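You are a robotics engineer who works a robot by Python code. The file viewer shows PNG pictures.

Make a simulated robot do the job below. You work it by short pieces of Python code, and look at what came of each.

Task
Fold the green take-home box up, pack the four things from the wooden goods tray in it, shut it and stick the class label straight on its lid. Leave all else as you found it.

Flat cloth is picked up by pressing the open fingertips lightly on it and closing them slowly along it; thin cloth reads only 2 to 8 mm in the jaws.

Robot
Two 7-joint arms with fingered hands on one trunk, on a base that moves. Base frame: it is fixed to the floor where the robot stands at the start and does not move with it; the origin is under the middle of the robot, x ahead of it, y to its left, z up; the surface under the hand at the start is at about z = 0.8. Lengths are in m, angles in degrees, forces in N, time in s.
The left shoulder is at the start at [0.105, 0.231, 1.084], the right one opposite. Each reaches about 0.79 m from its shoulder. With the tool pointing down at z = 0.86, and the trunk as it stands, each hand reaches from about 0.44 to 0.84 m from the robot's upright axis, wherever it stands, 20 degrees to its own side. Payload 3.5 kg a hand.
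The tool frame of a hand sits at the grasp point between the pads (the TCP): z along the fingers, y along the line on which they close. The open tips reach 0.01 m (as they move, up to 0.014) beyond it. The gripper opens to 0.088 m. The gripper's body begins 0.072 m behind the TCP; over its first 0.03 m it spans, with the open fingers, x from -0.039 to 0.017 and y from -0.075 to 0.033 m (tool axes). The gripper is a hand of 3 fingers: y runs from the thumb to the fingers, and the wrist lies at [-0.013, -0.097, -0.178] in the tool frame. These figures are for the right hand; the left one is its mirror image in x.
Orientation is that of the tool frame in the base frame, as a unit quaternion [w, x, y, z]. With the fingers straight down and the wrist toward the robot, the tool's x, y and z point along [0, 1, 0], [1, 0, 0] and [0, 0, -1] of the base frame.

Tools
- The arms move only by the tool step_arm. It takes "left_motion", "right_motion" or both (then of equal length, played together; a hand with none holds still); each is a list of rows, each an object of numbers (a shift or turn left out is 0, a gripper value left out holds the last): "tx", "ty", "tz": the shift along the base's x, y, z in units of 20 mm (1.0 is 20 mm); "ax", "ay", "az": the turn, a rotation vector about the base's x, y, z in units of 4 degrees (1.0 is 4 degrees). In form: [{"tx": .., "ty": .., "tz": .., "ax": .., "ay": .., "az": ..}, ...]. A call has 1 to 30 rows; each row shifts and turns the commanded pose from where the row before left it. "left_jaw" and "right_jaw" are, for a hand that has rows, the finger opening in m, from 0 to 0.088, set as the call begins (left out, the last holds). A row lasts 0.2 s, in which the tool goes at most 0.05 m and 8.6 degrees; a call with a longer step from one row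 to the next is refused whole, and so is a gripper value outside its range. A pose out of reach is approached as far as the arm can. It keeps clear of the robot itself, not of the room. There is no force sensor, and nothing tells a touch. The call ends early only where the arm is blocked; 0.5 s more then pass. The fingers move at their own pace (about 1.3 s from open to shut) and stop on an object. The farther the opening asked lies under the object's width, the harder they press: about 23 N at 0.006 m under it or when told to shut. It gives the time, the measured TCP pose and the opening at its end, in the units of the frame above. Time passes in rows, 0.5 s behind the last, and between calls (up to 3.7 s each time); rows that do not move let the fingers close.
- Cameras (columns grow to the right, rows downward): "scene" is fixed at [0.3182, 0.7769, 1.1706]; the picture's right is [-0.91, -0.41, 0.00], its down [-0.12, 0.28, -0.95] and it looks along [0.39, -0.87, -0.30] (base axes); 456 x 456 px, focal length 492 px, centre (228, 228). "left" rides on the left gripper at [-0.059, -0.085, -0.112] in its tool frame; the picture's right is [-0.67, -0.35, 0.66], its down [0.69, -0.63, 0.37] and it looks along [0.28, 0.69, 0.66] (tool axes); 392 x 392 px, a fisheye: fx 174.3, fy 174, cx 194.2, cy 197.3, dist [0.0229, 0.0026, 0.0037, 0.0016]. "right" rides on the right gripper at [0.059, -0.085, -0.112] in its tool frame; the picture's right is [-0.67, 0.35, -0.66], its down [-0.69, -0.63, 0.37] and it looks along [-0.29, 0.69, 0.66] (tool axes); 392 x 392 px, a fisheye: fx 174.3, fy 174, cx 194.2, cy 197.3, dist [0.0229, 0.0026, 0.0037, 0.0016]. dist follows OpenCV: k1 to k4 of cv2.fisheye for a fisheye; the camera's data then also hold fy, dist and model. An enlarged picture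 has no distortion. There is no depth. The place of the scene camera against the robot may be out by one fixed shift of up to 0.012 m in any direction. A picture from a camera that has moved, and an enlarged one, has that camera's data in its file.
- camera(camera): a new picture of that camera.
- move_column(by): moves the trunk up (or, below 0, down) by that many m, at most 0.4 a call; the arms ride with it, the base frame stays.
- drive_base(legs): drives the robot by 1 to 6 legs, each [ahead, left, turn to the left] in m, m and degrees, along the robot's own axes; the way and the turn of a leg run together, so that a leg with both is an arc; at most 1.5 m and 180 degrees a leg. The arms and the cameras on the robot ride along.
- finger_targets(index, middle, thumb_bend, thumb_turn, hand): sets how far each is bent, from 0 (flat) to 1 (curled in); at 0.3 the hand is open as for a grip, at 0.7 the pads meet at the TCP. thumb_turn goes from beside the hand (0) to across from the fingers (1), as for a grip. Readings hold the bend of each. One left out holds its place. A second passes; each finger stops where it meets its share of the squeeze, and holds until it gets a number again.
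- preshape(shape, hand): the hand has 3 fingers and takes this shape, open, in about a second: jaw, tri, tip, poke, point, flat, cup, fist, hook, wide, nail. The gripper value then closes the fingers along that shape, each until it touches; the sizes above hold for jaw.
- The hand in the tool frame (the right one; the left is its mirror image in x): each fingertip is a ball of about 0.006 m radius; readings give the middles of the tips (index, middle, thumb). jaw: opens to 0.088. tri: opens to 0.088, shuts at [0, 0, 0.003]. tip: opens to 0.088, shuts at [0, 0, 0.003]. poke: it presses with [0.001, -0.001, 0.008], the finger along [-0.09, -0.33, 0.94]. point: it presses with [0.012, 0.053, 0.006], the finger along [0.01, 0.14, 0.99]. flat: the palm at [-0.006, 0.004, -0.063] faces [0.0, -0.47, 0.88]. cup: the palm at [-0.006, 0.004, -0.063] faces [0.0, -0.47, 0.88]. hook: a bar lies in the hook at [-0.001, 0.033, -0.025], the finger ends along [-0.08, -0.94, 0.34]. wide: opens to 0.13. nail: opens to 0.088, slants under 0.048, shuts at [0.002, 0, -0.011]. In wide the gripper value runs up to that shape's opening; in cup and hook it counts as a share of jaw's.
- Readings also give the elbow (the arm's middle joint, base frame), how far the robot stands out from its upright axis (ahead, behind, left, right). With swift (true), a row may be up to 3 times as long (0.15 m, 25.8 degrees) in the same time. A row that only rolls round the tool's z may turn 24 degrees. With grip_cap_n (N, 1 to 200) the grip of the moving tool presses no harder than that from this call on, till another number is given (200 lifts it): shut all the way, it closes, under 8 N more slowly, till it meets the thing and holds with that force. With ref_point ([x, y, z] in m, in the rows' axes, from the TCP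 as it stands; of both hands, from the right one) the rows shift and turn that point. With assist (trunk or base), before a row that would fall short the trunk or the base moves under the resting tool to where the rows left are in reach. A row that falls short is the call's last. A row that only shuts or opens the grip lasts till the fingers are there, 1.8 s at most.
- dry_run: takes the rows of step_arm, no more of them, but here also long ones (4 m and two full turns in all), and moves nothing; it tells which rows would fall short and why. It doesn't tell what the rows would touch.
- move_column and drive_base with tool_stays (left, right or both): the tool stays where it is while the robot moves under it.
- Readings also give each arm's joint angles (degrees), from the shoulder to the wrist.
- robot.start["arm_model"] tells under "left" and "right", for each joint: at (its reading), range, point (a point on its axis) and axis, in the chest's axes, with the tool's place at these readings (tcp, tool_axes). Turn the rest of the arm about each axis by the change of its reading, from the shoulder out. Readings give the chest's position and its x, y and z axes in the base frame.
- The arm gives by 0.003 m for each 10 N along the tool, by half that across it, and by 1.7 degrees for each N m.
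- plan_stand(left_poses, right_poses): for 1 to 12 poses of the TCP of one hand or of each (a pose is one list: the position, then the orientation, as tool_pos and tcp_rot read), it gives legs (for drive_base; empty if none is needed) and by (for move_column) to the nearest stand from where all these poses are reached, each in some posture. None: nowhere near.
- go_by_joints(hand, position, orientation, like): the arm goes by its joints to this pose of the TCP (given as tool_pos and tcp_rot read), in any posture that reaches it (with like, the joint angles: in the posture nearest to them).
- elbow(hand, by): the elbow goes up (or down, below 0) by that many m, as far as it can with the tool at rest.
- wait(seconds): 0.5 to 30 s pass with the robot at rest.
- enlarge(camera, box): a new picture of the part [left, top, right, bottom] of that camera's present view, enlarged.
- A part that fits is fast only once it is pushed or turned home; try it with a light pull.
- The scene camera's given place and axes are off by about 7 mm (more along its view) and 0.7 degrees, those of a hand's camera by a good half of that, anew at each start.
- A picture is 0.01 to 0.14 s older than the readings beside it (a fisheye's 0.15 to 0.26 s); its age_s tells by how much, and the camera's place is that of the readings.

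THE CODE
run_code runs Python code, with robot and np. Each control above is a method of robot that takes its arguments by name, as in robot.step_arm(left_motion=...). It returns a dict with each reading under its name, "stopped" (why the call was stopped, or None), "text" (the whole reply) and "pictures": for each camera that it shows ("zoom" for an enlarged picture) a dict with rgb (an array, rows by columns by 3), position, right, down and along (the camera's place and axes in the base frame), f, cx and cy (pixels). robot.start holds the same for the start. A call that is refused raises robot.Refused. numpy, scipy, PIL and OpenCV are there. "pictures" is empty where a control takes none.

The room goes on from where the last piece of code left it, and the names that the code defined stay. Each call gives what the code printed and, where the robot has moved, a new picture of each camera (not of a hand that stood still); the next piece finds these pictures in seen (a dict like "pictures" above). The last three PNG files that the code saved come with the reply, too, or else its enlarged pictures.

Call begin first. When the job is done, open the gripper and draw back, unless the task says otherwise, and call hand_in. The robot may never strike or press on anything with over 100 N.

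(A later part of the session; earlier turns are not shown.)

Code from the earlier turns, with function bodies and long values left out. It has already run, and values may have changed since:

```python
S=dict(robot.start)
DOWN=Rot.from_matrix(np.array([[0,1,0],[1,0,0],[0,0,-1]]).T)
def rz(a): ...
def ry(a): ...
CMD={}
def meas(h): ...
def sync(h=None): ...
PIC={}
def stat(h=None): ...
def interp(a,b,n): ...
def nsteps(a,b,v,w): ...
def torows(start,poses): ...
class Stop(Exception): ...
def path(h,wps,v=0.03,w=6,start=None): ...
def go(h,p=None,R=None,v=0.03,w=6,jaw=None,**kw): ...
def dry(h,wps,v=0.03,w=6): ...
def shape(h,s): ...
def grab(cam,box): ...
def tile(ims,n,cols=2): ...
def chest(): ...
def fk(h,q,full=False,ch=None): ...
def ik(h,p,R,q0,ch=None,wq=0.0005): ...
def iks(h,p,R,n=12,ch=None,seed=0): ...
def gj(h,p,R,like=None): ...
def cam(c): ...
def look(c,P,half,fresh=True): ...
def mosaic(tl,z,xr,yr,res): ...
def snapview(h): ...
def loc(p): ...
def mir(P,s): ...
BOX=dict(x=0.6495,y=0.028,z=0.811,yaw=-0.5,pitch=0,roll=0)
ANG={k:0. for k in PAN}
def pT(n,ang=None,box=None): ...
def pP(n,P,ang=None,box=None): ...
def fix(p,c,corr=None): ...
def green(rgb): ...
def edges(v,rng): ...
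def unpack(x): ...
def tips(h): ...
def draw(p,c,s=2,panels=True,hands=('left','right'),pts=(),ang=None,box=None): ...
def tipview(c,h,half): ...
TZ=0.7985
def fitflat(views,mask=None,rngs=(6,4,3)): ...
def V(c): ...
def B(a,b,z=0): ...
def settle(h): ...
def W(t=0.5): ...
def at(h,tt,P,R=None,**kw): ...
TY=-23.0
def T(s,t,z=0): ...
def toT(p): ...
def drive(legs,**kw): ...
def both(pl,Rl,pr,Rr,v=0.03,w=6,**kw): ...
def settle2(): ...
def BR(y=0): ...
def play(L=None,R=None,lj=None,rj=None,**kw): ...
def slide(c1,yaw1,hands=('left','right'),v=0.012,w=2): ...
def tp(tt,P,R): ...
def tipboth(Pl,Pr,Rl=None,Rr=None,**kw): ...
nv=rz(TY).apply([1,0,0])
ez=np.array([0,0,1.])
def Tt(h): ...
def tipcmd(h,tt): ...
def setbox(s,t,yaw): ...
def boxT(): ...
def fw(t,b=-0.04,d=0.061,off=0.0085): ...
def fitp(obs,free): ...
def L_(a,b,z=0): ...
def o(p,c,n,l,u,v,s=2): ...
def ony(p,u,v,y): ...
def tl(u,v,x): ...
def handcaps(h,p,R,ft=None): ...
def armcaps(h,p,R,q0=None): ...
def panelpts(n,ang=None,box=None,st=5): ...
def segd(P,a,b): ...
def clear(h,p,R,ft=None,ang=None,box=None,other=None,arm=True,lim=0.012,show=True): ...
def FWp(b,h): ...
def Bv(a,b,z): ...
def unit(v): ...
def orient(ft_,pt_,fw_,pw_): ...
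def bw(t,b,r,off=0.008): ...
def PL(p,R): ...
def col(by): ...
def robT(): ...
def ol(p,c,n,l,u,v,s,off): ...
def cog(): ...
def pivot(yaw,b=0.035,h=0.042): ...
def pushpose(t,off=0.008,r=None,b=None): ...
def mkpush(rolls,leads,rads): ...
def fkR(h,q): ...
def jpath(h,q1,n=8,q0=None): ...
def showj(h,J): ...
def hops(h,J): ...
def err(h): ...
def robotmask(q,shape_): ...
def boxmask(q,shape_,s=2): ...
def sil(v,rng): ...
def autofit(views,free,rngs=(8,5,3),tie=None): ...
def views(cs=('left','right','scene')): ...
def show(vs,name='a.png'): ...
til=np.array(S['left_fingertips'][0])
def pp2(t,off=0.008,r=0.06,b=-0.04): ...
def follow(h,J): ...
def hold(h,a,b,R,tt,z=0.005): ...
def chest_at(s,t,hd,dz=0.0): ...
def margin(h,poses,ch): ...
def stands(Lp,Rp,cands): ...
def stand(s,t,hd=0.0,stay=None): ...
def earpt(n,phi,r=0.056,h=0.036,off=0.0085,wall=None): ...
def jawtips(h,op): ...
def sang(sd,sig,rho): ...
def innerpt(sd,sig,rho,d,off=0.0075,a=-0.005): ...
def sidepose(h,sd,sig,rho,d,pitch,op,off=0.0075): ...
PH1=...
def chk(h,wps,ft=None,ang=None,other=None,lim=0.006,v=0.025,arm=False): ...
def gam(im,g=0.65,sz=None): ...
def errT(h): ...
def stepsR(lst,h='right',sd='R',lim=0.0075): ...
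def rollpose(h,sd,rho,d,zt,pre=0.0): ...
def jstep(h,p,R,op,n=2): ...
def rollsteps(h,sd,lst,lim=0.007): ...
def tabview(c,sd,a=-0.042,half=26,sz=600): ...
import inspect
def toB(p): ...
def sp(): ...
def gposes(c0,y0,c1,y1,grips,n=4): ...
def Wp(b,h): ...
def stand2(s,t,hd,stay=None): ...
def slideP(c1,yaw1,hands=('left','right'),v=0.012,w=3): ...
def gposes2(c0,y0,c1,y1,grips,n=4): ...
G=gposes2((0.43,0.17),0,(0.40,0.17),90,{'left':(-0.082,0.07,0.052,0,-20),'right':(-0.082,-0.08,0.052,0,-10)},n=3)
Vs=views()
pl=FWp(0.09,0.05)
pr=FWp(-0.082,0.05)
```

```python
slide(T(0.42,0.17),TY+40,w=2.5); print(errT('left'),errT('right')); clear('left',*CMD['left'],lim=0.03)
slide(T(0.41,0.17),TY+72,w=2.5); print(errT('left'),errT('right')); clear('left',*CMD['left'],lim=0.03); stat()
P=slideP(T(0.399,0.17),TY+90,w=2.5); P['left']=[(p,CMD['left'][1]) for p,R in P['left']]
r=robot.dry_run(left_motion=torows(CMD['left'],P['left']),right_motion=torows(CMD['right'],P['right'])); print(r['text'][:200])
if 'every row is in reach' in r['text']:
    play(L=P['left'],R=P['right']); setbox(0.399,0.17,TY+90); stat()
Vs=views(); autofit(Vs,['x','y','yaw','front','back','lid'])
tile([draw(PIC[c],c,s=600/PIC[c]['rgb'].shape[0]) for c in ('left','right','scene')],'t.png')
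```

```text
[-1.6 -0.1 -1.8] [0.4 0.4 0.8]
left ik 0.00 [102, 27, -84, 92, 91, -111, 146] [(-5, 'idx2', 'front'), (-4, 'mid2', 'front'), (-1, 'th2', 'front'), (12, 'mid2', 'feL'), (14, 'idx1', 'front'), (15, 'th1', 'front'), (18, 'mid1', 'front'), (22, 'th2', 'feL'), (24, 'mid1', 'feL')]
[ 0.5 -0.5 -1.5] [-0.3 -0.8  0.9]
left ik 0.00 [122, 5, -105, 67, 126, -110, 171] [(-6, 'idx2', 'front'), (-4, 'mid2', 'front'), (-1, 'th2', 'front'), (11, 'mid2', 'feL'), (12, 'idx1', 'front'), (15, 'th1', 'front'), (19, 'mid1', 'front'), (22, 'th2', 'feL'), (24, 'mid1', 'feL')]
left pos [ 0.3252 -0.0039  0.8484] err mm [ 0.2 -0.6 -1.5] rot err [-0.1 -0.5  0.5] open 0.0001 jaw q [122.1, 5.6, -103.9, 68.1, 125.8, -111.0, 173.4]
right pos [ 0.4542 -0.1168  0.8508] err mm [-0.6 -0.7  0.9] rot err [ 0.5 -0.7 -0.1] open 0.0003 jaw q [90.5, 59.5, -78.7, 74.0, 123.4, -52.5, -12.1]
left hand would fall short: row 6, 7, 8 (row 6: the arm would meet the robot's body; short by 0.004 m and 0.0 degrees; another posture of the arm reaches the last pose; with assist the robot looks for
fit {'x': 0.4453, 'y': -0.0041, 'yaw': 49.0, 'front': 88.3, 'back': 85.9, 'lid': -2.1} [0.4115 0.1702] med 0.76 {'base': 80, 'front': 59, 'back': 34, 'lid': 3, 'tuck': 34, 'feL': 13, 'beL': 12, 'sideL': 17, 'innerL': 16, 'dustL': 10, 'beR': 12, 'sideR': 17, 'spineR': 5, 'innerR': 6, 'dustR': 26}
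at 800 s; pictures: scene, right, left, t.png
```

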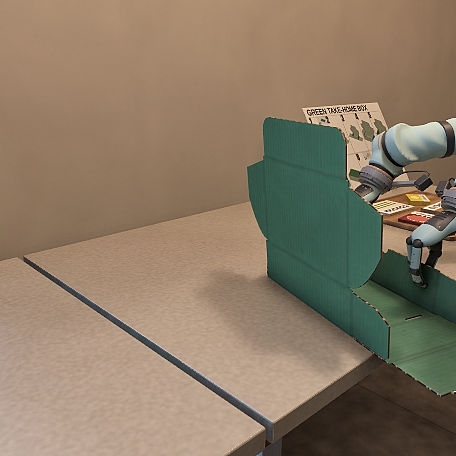

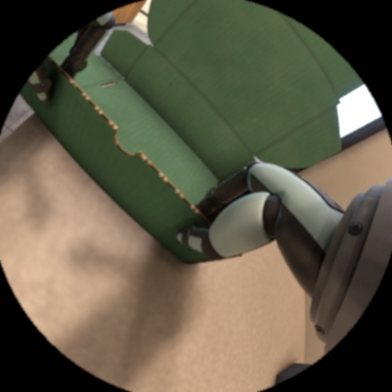

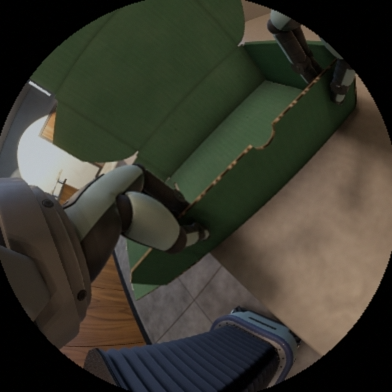

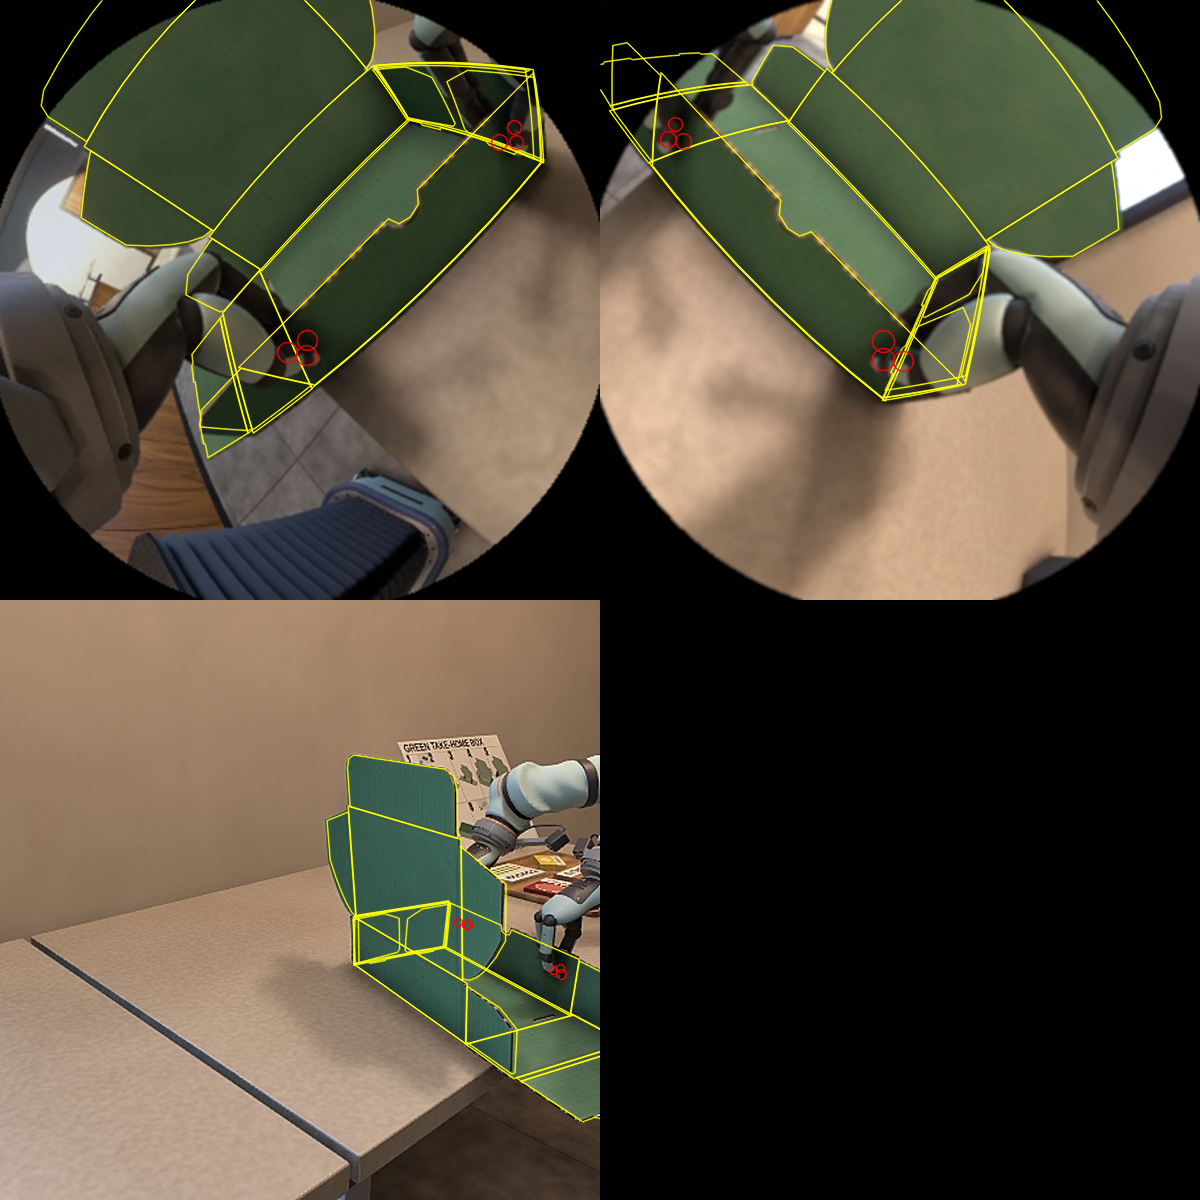

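```python
P=slideP(T(0.404,0.22),TY+89,w=2.0); n=len(P['left']); R0=CMD['left'][1]; P['left']=[(p,rz(-2*(i+1)/n)*R0) for i,(p,R) in enumerate(P['left'])]
r=robot.dry_run(left_motion=torows(CMD['left'],P['left']),right_motion=torows(CMD['right'],P['right'])); print(r['text'][:200])
if 'every row is in reach' in r['text']:
    play(L=P['left'],R=P['right']); setbox(0.404,0.22,TY+89); stat()
    Vs=views(); autofit(Vs,['x','y','yaw','front','back','lid'])
    tile([draw(PIC[c],c,s=600/PIC[c]['rgb'].shape[0]) for c in ('left','right','scene')],'t.png')
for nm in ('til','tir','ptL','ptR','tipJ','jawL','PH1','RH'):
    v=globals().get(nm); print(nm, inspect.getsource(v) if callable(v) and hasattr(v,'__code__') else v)
```

```text
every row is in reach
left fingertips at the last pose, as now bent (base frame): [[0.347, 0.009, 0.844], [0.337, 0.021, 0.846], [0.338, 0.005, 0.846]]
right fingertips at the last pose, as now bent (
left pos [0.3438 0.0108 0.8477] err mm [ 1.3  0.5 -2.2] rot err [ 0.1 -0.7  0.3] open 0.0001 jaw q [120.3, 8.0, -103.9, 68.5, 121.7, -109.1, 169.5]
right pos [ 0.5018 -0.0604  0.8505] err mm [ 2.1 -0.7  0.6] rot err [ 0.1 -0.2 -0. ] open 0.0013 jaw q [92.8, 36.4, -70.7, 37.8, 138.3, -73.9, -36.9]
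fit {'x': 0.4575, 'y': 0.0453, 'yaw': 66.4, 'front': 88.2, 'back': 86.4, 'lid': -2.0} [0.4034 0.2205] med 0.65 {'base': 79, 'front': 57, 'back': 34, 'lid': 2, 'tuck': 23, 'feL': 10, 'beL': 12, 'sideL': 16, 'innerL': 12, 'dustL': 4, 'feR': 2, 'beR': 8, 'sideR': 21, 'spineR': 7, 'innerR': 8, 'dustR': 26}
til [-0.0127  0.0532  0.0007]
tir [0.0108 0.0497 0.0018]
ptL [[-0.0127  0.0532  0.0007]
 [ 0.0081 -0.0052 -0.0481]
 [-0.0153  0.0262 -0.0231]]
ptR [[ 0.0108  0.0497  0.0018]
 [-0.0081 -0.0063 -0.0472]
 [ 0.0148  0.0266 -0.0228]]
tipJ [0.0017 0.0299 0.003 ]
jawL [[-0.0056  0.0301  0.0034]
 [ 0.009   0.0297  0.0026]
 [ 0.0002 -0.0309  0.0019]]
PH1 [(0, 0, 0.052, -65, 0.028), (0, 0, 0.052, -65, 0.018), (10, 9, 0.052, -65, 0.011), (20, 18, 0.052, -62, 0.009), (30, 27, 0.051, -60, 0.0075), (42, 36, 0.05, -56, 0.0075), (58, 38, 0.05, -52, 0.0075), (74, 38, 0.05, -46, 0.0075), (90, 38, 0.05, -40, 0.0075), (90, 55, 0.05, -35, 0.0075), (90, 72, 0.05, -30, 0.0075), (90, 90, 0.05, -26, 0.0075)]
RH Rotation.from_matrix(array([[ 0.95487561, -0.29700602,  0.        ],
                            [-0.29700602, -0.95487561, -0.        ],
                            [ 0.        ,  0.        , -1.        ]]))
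at 802 s; pictures: scene, right, left, t.png
```

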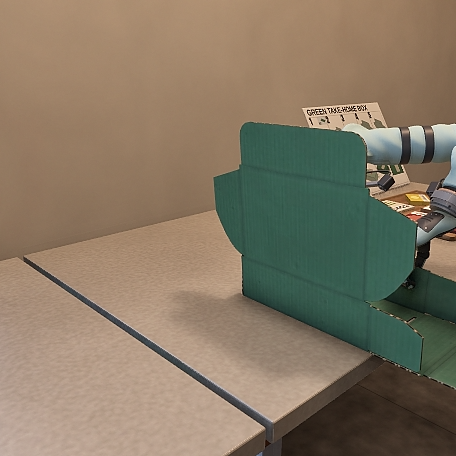

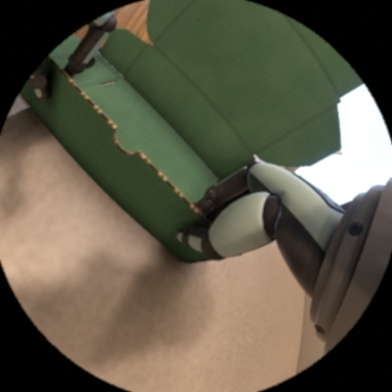

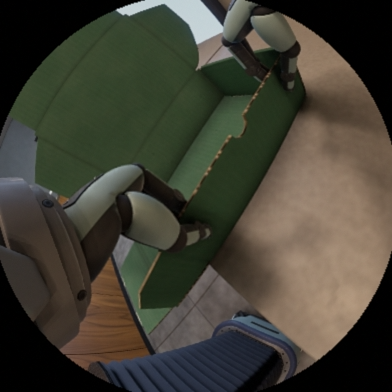

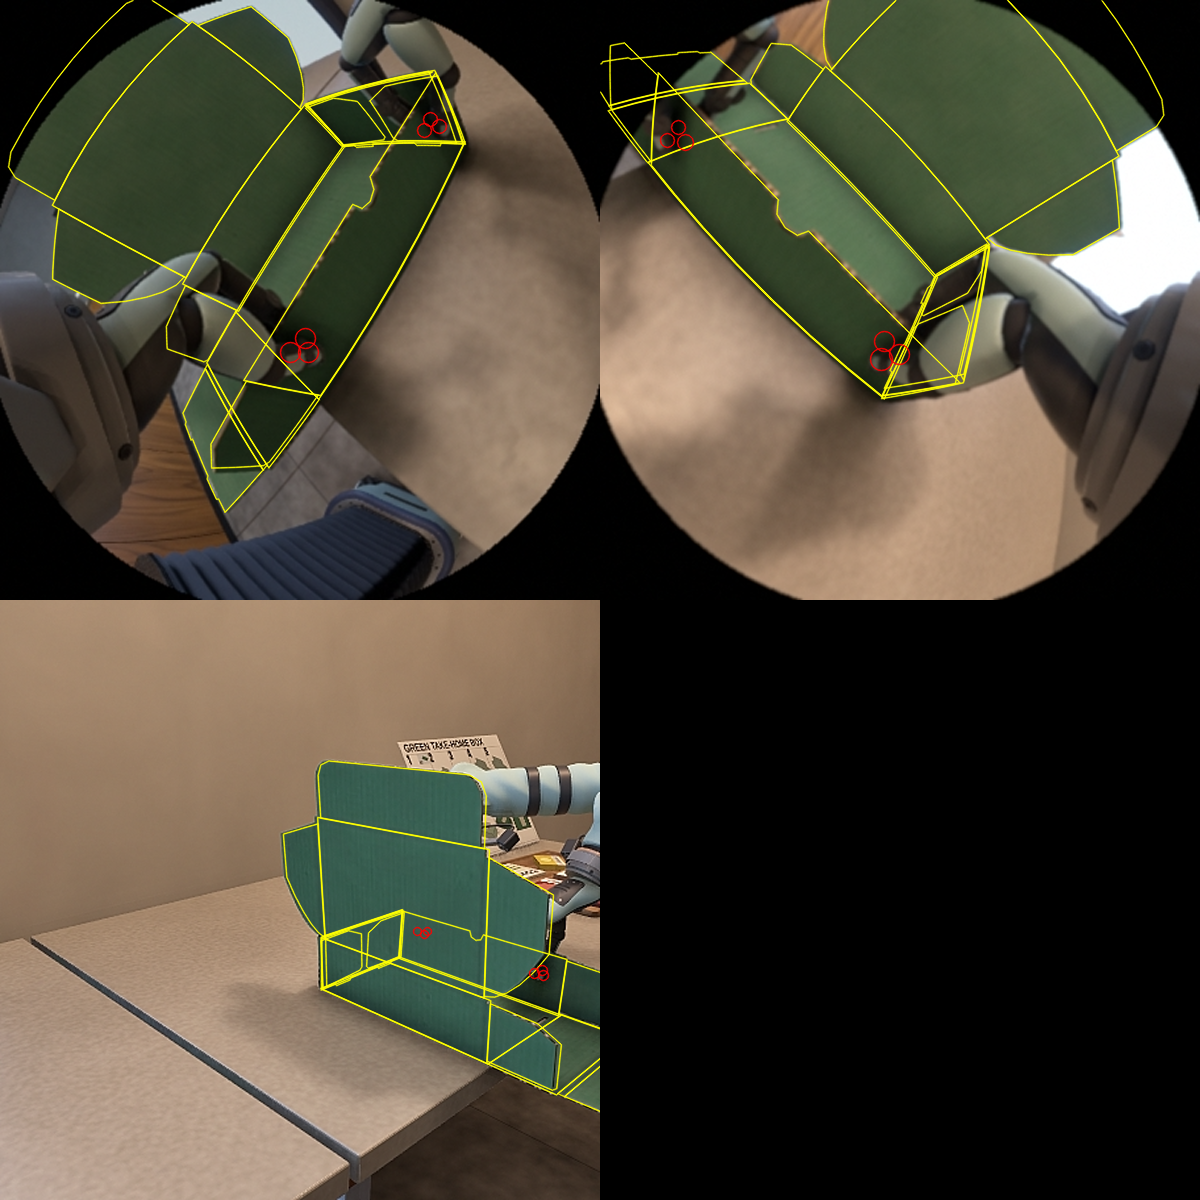

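```python
play(L=[CMD['left']]*4,R=[CMD['right']]*4,lj=0.035,rj=0.035)
both(CMD['left'][0]+np.array([0,0,0.06]),None,CMD['right'][0]+np.array([0,0,0.06]),None,v=0.015)
import linecache
ks=sorted([k for k in linecache.cache if k.startswith('code')],key=lambda k:int(k[4:]) if k[4:].isdigit() else -1)
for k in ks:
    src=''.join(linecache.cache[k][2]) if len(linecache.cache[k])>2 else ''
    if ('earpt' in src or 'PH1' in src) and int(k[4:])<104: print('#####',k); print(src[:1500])
```

```text
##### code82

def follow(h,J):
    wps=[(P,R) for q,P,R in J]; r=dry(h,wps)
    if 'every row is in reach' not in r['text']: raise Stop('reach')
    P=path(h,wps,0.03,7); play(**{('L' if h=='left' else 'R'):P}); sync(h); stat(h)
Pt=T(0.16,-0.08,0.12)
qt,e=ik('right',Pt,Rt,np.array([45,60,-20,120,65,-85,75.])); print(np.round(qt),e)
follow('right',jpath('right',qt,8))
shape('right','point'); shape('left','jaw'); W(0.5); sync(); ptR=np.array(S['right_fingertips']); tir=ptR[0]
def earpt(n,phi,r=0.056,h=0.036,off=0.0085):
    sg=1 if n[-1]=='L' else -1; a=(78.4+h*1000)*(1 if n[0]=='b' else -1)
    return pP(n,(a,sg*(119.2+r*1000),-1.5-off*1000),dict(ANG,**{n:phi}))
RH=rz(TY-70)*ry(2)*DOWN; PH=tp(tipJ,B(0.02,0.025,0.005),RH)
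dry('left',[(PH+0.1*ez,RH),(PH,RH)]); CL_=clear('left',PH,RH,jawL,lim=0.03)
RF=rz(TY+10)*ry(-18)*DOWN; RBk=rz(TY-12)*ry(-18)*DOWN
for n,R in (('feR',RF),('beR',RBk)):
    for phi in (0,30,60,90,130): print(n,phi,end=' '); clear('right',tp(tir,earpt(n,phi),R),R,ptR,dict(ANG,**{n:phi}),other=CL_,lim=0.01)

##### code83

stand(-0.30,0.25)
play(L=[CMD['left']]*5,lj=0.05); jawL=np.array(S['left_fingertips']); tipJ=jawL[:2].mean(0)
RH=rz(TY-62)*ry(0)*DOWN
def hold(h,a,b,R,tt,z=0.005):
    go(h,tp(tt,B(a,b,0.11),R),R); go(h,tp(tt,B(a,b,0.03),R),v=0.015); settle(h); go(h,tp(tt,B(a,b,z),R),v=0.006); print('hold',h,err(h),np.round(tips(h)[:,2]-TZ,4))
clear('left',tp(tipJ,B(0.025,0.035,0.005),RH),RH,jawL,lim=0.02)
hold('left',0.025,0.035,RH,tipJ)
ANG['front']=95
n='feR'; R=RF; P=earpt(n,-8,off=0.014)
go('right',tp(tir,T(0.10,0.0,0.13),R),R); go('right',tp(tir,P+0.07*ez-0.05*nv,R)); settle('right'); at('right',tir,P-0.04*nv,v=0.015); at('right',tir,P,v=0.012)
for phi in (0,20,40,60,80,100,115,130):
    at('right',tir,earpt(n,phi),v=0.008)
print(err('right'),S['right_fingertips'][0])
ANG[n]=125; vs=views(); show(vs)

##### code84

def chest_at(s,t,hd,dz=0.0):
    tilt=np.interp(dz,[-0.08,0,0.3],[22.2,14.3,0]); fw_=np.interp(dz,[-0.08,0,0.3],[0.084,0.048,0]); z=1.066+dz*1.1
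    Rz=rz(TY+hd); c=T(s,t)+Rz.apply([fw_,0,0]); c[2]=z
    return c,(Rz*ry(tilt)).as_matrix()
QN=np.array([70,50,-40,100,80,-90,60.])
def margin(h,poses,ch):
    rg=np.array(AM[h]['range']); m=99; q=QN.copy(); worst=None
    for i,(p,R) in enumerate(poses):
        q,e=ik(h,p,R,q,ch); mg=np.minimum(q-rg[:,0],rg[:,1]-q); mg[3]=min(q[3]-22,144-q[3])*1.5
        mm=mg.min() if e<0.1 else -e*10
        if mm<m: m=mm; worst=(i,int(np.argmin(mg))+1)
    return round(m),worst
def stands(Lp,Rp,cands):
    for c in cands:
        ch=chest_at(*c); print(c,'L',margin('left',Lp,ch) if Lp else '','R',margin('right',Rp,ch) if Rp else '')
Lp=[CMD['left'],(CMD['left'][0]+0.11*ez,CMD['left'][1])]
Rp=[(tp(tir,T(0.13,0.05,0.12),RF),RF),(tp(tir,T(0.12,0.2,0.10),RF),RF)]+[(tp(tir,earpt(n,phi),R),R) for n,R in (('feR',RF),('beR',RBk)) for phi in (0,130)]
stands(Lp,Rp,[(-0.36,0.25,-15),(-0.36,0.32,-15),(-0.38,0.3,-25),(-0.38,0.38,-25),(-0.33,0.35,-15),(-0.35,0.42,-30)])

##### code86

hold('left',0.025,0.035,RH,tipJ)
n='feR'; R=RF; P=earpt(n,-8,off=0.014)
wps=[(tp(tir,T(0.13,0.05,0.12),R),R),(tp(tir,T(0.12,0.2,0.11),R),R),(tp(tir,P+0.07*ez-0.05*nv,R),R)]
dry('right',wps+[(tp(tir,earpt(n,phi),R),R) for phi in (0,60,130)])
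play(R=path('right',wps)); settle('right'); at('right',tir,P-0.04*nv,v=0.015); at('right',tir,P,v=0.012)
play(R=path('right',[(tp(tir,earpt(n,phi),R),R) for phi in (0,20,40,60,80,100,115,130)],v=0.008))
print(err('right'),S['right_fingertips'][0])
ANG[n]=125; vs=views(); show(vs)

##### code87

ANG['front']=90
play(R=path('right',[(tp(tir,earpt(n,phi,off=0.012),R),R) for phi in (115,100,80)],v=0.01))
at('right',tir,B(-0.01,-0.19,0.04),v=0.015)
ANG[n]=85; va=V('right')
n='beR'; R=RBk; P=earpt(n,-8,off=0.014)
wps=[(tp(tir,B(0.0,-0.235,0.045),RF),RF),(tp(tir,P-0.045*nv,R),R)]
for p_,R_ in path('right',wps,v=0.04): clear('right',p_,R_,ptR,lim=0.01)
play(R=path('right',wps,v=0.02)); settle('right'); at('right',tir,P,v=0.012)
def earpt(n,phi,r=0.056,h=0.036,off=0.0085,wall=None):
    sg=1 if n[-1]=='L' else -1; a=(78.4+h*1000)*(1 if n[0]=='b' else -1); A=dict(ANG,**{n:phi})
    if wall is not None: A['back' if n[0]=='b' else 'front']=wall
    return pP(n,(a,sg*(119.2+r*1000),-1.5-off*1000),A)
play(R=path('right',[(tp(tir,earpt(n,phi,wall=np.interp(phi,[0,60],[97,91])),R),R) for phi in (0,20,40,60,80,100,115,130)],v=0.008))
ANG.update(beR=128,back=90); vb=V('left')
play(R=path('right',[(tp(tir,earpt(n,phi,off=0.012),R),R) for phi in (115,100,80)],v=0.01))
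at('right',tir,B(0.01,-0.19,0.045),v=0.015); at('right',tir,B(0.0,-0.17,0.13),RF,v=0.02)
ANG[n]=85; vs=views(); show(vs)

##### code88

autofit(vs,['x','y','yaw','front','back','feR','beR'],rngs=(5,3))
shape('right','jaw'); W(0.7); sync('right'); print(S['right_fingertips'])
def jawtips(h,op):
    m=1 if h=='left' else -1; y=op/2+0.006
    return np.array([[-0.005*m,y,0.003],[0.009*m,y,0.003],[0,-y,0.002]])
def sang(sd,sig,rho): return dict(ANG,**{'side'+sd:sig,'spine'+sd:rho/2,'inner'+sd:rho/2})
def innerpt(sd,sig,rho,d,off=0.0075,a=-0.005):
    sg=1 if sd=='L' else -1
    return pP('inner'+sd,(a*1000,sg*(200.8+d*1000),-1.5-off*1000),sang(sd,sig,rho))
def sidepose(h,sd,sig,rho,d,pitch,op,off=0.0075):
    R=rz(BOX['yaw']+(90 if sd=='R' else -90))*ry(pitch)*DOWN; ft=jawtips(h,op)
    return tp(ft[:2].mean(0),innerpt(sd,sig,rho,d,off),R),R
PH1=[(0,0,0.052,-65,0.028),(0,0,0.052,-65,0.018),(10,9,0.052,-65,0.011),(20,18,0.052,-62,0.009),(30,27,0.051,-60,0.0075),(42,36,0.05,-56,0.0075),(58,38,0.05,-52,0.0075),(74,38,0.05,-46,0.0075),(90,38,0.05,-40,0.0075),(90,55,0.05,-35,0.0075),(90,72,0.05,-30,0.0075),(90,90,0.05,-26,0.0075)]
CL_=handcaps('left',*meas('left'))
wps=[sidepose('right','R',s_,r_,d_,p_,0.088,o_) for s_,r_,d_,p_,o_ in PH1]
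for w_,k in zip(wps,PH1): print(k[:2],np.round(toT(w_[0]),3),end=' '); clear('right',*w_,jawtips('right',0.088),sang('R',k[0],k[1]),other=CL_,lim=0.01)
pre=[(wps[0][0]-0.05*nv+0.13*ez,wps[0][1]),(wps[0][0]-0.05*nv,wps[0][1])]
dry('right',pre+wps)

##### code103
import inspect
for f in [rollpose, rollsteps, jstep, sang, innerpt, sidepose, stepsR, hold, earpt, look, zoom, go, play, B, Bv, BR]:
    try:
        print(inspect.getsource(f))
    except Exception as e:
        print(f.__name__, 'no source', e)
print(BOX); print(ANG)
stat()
at 806 s; pictures: scene, right, left
```

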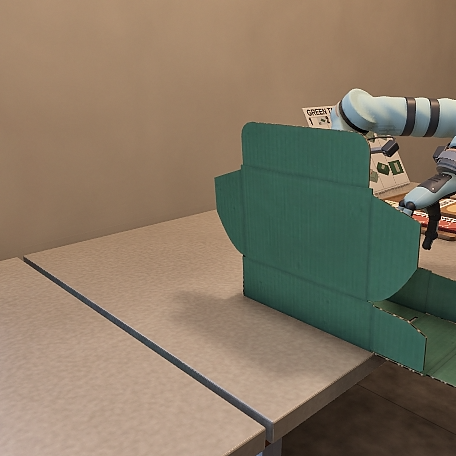

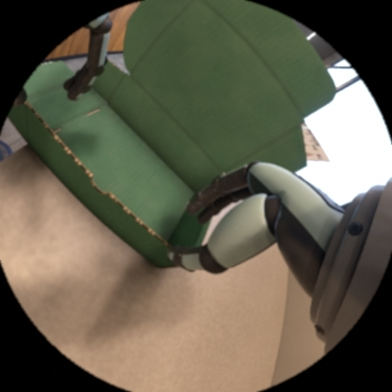

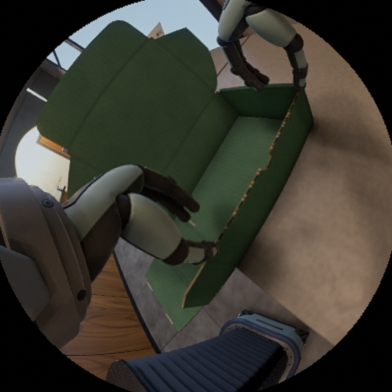

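```python
Vs=views(); autofit(Vs,['x','y','yaw','front','back','lid'])
ftR=jawtips('right',0.05); tipR=ftR[:2].mean(0)
RHr=rz(TY+62)*DOWN
wl=[(CMD['left'][0]+0.03*ez,rz(TY+50)*DOWN),(T(0.2,0.14,0.15),rz(TY+15)*DOWN)]
chk('left',wl,other=handcaps('right',*CMD['right']),lim=0.015,arm=True); print(dry('left',wl)['text'][:30])
play(L=path('left',wl))
wr=[(tp(tipR,B(0.015,-0.025,0.125),RHr),RHr)]
chk('right',wr,other=handcaps('left',*CMD['left']),lim=0.015,arm=True)
play(R=path('right',wr),rj=0.05)
stands([(tp(til,earpt(n,phi),R),R) for n,R in (('feL',rz(TY-10)*ry(-18)*DOWN),('beL',rz(TY+12)*ry(-18)*DOWN)) for phi in (0,130)],[wr[0],(wr[0][0]-0.12*ez,RHr)],[(-0.38,0.138,25),(-0.36,0.138,25),(-0.36,0.1,25)])
```

```text
fit {'x': 0.4558, 'y': 0.046, 'yaw': 67.1, 'front': 88.6, 'back': 86.2, 'lid': -1.6} [0.4016 0.2205] med 0.89 {'base': 81, 'front': 62, 'back': 34, 'lid': 5, 'tuck': 29, 'feL': 13, 'beL': 9, 'sideL': 18, 'innerL': 19, 'dustL': 7, 'feR': 7, 'beR': 11, 'sideR': 24, 'spineR': 7, 'innerR': 10, 'dustR': 34}
every row is in reach
left fingertips at the last pose, as now bent (base frame): [[0.261, 0.043, 0.944], [0.262, 0.058, 0.944], [0.214, 0.055, 0.944]]
every row is in reach
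left fin
(-0.38, 0.138, 25) L (27, (3, 2)) R (3, (1, 4))
(-0.36, 0.138, 25) L (30, (3, 2)) R (31, (1, 4))
(-0.36, 0.1, 25) L (34, (3, 2)) R (18, (1, 4))
at 811 s; pictures: scene, right, left
```

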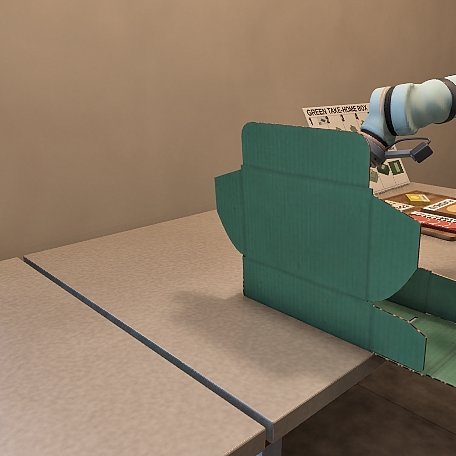

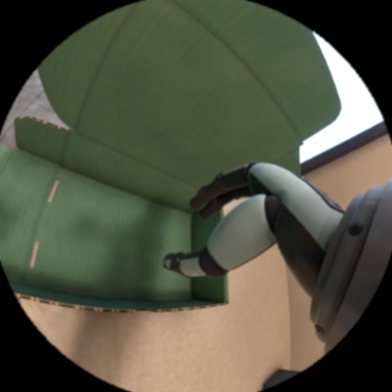

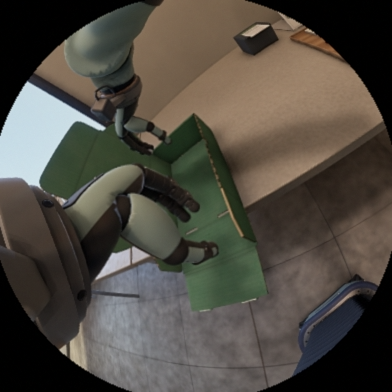

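```python
x_,y_,h_=S['robot x, y, heading']; dh=TY+25-h_
drive([[0,0,float(dh)]],tool_stays='both'); stand2(-0.355,0.135,25,'both'); stat()
shape('left','point'); W(0.5); sync(); ptL=np.array(S['left_fingertips']); til=ptL[0]; print(ptL)
Vs=views(); autofit(Vs,['x','y','yaw','front','back','lid'])
hold('right',0.025,-0.035,RHr,tipR)
CR_=handcaps('right',*meas('right'))
RFl=rz(TY-10)*ry(-18)*DOWN; RBl=rz(TY+12)*ry(-18)*DOWN
for n,R in (('feL',RFl),('beL',RBl)):
    for phi in (0,60,130): print(n,phi,end=' '); clear('left',tp(til,earpt(n,phi),R),R,ptL,dict(ANG,**{n:phi}),other=CR_,lim=0.01)
```

```text
None [-0.196, 0.1135, 2.0]
None [-0.2731, 0.2556, 2.0]
robot T (array([-0.351,  0.129]), 25.0)
left pos [0.2381 0.0526 0.9451] err mm [0. 0. 0.] rot err [0. 0. 0.] open 0.0341 jaw q [121.4, 3.9, -80.4, 67.8, 96.0, -93.4, 112.1]
right pos [0.4624 0.0347 0.9279] err mm [0. 0. 0.] rot err [0. 0. 0.] open 0.0478 jaw q [98.9, 55.4, -79.4, 52.3, 129.5, -63.1, -7.0]
left point [0.28, 0.96, 1.0, 0.63] [[-0.0108, 0.0528, 0.0002], [0.008, -0.0071, -0.0437], [-0.0159, 0.0276, -0.0234]] 0.0001
[[-0.0121  0.0513  0.0005]
 [ 0.0081 -0.0052 -0.048 ]
 [-0.0148  0.0262 -0.0227]]
fit {'x': 0.4567, 'y': 0.0446, 'yaw': 67.3, 'front': 89.3, 'back': 86.0, 'lid': -1.3} [0.4029 0.2195] med 0.8 {'base': 54, 'front': 52, 'back': 34, 'lid': 3, 'tuck': 27, 'feL': 11, 'beL': 13, 'sideL': 16, 'innerL': 26, 'dustL': 16, 'feR': 10, 'beR': 7, 'sideR': 24, 'spineR': 10, 'innerR': 9, 'dustR': 20}
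hold right [-1.   1.3  7.2] [0.012  0.012  0.0128]
feL 0 left ik 0.00 [103, 11, -93, 89, 46, -68, 112] [(-4, 'idx2', 'feL'), (2, 'idx1', 'feL'), (5, 'th2', 'feL')]
feL 60 left ik 0.00 [100, 18, -92, 89, 43, -62, 105] [(0, 'idx2', 'feL'), (10, 'idx1', 'feL')]
feL 130 left ik 0.00 [102, 12, -93, 69, 48, -47, 91] [(0, 'idx2', 'feL')]
beL 0 left ik 0.00 [100, 29, -95, 101, 50, -84, 127] [(-1, 'idx2', 'beL'), (3, 'th2', 'beL'), (4, 'idx1', 'beL')]
beL 60 left ik 0.00 [103, 19, -95, 92, 54, -84, 128] [(0, 'idx2', 'beL')]
beL 130 left ik 0.00 [105, 11, -96, 71, 55, -70, 116] [(0, 'idx2', 'beL')]
at 824 s; pictures: scene, right, left
```

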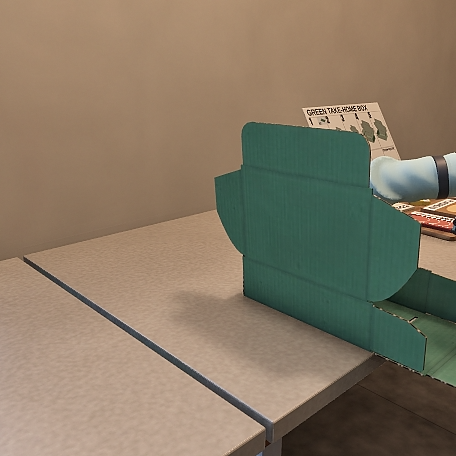

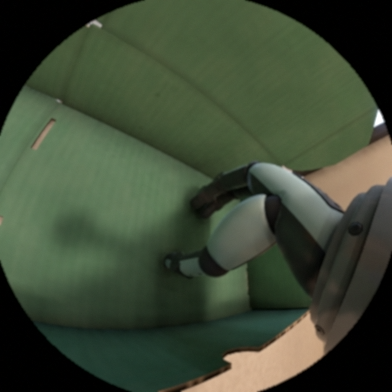

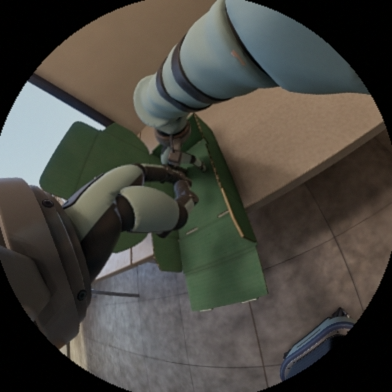

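```python
CR_=handcaps('right',*meas('right'))+armcaps('right',*meas('right'))[0]
n='feL'; R=RFl; P=earpt(n,-8,off=0.014)
wps=[(tp(til,T(0.17,0.13,0.12),R),R),(tp(til,P+0.07*ez-0.05*nv,R),R)]
chk('left',wps+[(tp(til,P-0.04*nv,R),R),(tp(til,P,R),R)],ptL,other=CR_,lim=0.008)
r=dry('left',wps+[(tp(til,P-0.04*nv,R),R)]+[(tp(til,earpt(n,phi),R),R) for phi in (0,60,130)])
if 'every row is in reach' in r['text']:
    play(L=path('left',wps)); settle('left'); at('left',til,P-0.04*nv,v=0.015); at('left',til,P,v=0.012)
    play(L=path('left',[(tp(til,earpt(n,phi),R),R) for phi in (0,20,40,60,80,100,115,130)],v=0.008))
    print(err('left'),S['left_fingertips'][0])
    ANG[n]=125; vs=views(('left','right')); show(vs)
```

```text
every row is in reach
left fingertips at the last pose, as now bent (base frame): [[0.363, 0.051, 0.838], [0.315, 0.106, 0.865], [0.335, 0.065, 0.851]]
[0.2 1.2 2.2] [-0.0121, 0.0513, 0.0005]
at 835 s; pictures: scene, left, a.png
```

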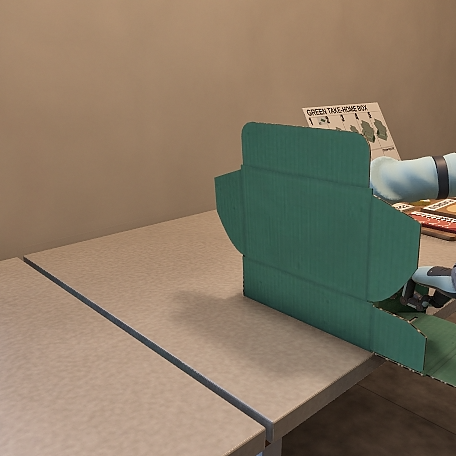

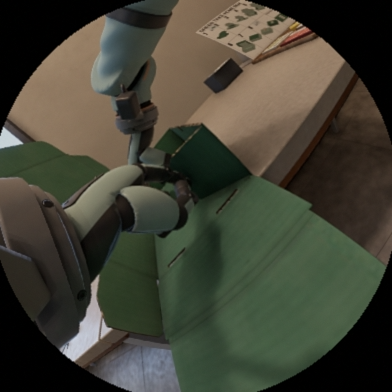

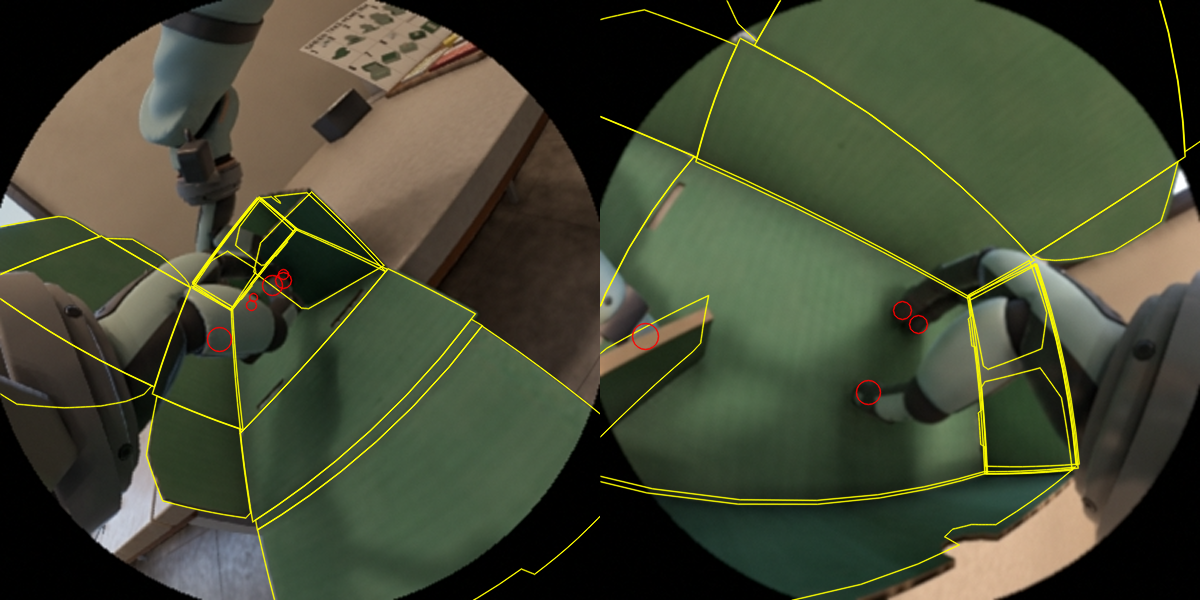

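```python
play(L=path('left',[(tp(til,earpt(n,phi,off=0.012),R),R) for phi in (115,100,80)],v=0.01))
at('left',til,B(-0.01,0.19,0.04),v=0.015)
ANG[n]=86
n='beL'; R=RBl; P=earpt(n,-8,off=0.014)
wps=[(tp(til,B(0.0,0.235,0.045),RFl),RFl),(tp(til,P-0.045*nv,R),R)]
chk('left',wps+[(tp(til,P,R),R)],ptL,other=CR_,lim=0.008)
r=dry('left',wps+[(tp(til,earpt(n,phi),R),R) for phi in (0,60,130)])
if 'every row is in reach' in r['text']:
    play(L=path('left',wps,v=0.02)); settle('left'); at('left',til,P,v=0.012)
    play(L=path('left',[(tp(til,earpt(n,phi,wall=np.interp(phi,[0,60],[92,90])),R),R) for phi in (0,20,40,60,80,100,115,130)],v=0.008)); print(errT('left'))
    ANG.update(beL=128,back=89); vb=V('right'); ib=draw(vb,'right',1.5)
    play(L=path('left',[(tp(til,earpt(n,phi,off=0.012),R),R) for phi in (115,100,80)],v=0.01))
    at('left',til,B(0.01,0.19,0.045),v=0.015); at('left',til,B(0.0,0.17,0.13),RFl,v=0.02)
    ANG[n]=86; vs=views(); autofit(vs,['x','y','yaw','front','back','lid','feL','beL'],rngs=(5,3))
    tile([ib]+[draw(v,v['cam'],588/v['rgb'].shape[0]) for v in vs],'a.png')
```

```text
[0.179 0.323 0.02 ] left ik 0.00  [(6, 'th2', 'beL')]
every row is in reach
left fingertips at the last pose, as now bent (base frame): [[0.388, 0.11, 0.842], [0.322, 0.143, 0.869], [0.356, 0.113, 0.854]]
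[-0.2 -1.7 -0.8]
fit {'x': 0.4592, 'y': 0.0394, 'yaw': 66.7, 'front': 87.2, 'back': 87.0, 'lid': -1.8, 'feL': 116.6, 'beL': 96.7} [0.4073 0.2156] med 0.7 {'base': 29, 'front': 25, 'back': 41, 'lid': 1, 'tuck': 47, 'feL': 13, 'beL': 7, 'sideL': 23, 'innerL': 18, 'dustL': 7, 'beR': 7, 'sideR': 9, 'dustR': 19}
at 851 s; pictures: scene, left, a.png
```

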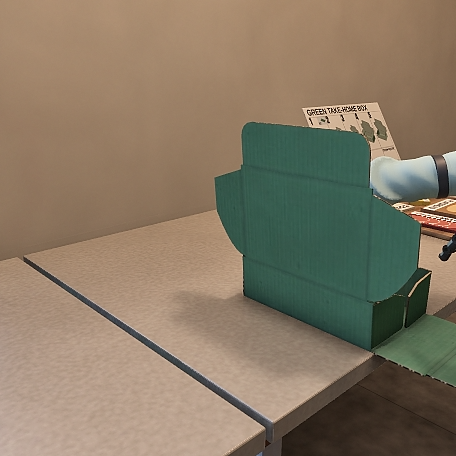

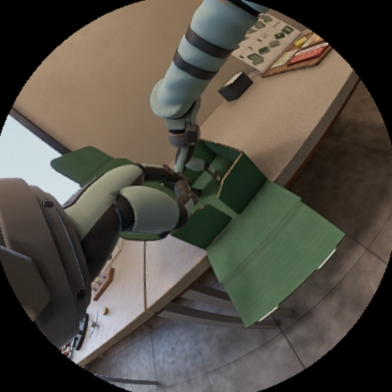

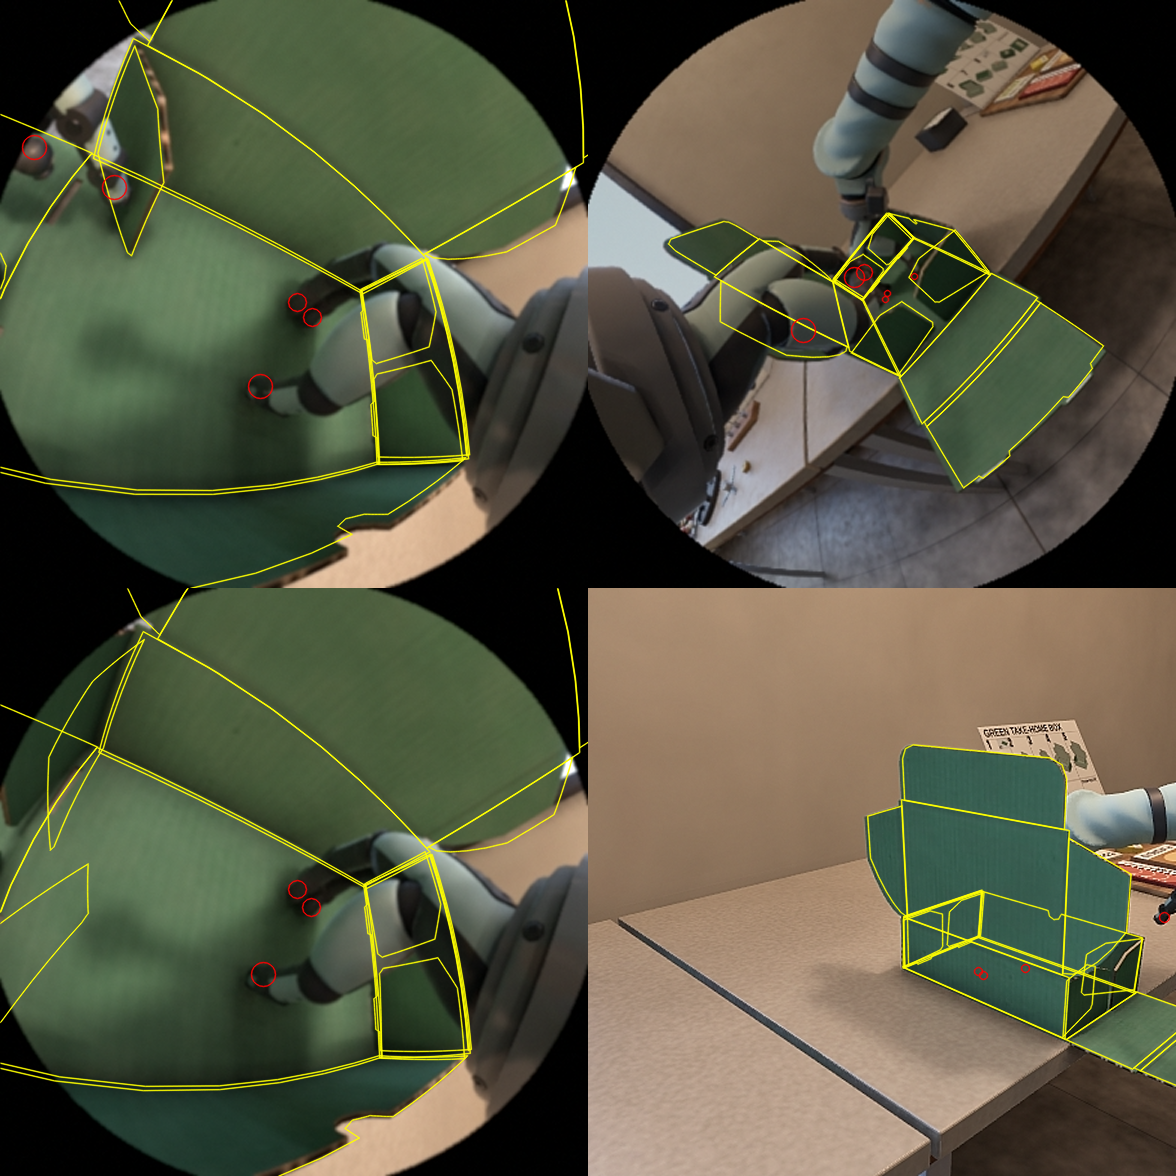

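```python
ANG.update(feL=85,beL=85); BOX.update(x=0.4567,y=0.0446,yaw=67.3); autofit(vs,['x','y','yaw','front','back'],rngs=(4,3))
RH2=rz(BOX['yaw']-3)*DOWN; PH=tp(tipR,B(0.028,-0.052,0.005),RH2)
Lp=[sidepose('left','L',s_,r_,d_,p_,0.088,o_) for s_,r_,d_,p_,o_ in PH1[::3]]+[sidepose('left','L',90,90,0.05,-26,0.088),rollpose('left','L',180,.048,.028)[:2]]
Lp=[(Lp[0][0]-0.04*nv,Lp[0][1])]+Lp
stands(Lp,[(PH,RH2),(PH+0.11*ez,RH2)],[(-0.278,0.147,24),(-0.3,0.147,24),(-0.3,0.12,30),(-0.31,0.10,35),(-0.28,0.06,40),(-0.3,0.16,35)])
for r_ in (30,50,70,90,110): clear('right',PH,RH2,ftR,sang('L',90,r_),lim=0.025,arm=False)
```

```text
fit {'x': 0.459, 'y': 0.0396, 'yaw': 66.7, 'front': 88.1, 'back': 86.9} [0.4071 0.2158] med 0.8 {'base': 29, 'front': 32, 'back': 41, 'lid': 1, 'tuck': 44, 'feL': 13, 'beL': 7, 'sideL': 24, 'innerL': 17, 'dustL': 7, 'beR': 7, 'sideR': 9, 'dustR': 19}
(-0.278, 0.147, 24) L (22, (6, 2)) R (25, (0, 4))
(-0.3, 0.147, 24) L (10, (6, 2)) R (-2, (0, 4))
(-0.3, 0.12, 30) L (12, (6, 2)) R (17, (0, 4))
(-0.31, 0.1, 35) L (6, (6, 2)) R (19, (0, 4))
(-0.28, 0.06, 40) L (9, (6, 2)) R (51, (0, 4))
(-0.3, 0.16, 35) L (-1, (6, 4)) R (42, (0, 4))
right ik 0.00  [(-4, 'idx2', 'base'), (-4, 'mid2', 'base'), (-4, 'th2', 'base'), (-2, 'idx2', 'table'), (-2, 'mid2', 'table'), (-1, 'th2', 'table'), (20, 'flange', 'front')]
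right ik 0.00  [(-4, 'idx2', 'base'), (-4, 'mid2', 'base'), (-4, 'th2', 'base'), (-2, 'idx2', 'table'), (-2, 'mid2', 'table'), (-1, 'th2', 'table'), (20, 'flange', 'front')]
right ik 0.00  [(-4, 'idx2', 'base'), (-4, 'mid2', 'base'), (-4, 'th2', 'base'), (-2, 'idx2', 'table'), (-2, 'mid2', 'table'), (-1, 'th2', 'table'), (20, 'flange', 'front'), (22, 'cam', 'innerL')]
right ik 0.00  [(-4, 'idx2', 'base'), (-4, 'mid2', 'base'), (-4, 'th2', 'base'), (-2, 'idx2', 'table'), (-2, 'mid2', 'table'), (-1, 'th2', 'table'), (20, 'flange', 'front')]
right ik 0.00  [(-4, 'idx2', 'base'), (-4, 'mid2', 'base'), (-4, 'th2', 'base'), (-2, 'idx2', 'table'), (-2, 'mid2', 'table'), (-1, 'th2', 'table'), (20, 'flange', 'front')]
at 851 s; pictures: none, as the robot has not moved
```

```python
go('right',CMD['right'][0]+0.11*ez,v=0.015)
shape('left','jaw'); W(0.5); sync()
go('left',B(0.0,0.20,0.15),rz(BOX['yaw']-90)*ry(-30)*DOWN,v=0.02)
stand2(-0.28,0.14,25,'both'); stat()
go('right',PH+0.115*ez,RH2); settle('right')
vs=views(); autofit(vs,['x','y','yaw','front','back','lid'],rngs=(6,4,3))
RH2=rz(BOX['yaw']-3)*DOWN
hold('right',0.028,-0.052,RH2,tipR,z=0.004); CR_=handcaps('right',*meas('right'))+armcaps('right',*meas('right'))[0]
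wps=[sidepose('left','L',s_,r_,d_,p_,0.088,o_) for s_,r_,d_,p_,o_ in PH1]
pre=[(wps[0][0]-0.05*nv+0.16*ez,wps[0][1]),(wps[0][0]-0.05*nv,wps[0][1])]
chk('left',pre+wps[:1],jawtips('left',0.088),other=CR_,arm=True)
dry('left',pre+wps)
show(vs)
```

```text
left jaw [0.3, 0.33, 0.34, 0.96] [[-0.0051, 0.0497, 0.0022], [0.0098, 0.0459, 0.0036], [-0.0006, -0.0458, 0.0022]] 0.0818
None [-0.2006, 0.2427, 2.5]
robot T (array([-0.279,  0.145]), 25.5)
left pos [0.2751 0.1189 0.9494] err mm [0. 0. 0.] rot err [0. 0. 0.] open 0.0862 jaw q [109.6, 25.4, -83.9, 117.0, 56.1, -101.0, 131.8]
right pos [0.4713 0.0366 0.9175] err mm [0. 0. 0.] rot err [0. 0. 0.] open 0.0499 jaw q [98.7, 66.8, -83.0, 78.7, 119.0, -54.9, 8.2]
fit {'x': 0.4559, 'y': 0.0426, 'yaw': 66.7, 'front': 93.2, 'back': 84.8, 'lid': -0.1} [0.403  0.2173] med 0.95 {'base': 48, 'front': 37, 'back': 34, 'lid': 5, 'tuck': 24, 'feL': 13, 'beL': 5, 'sideL': 26, 'innerL': 24, 'dustL': 14, 'feR': 12, 'beR': 13, 'sideR': 37, 'spineR': 19, 'innerR': 22, 'dustR': 21}
hold right [1.4 0.6 7.6] [0.0124 0.0113 0.0116]
left hand would fall short: row 2 (row 2: the arm would meet the robot's body; short by 0.01 m and 0.0 degrees; another posture of the arm reaches the last pose; with assist the robot looks for a place from which the rows are in reach)
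left fingertips at the last pose, as now bent (base frame): [[0.389, 0.058, 0.886], [0.395, 0.071, 0.885], [0.308, 0.098, 0.843]]
at 867 s; pictures: scene, right, left, a.png
```

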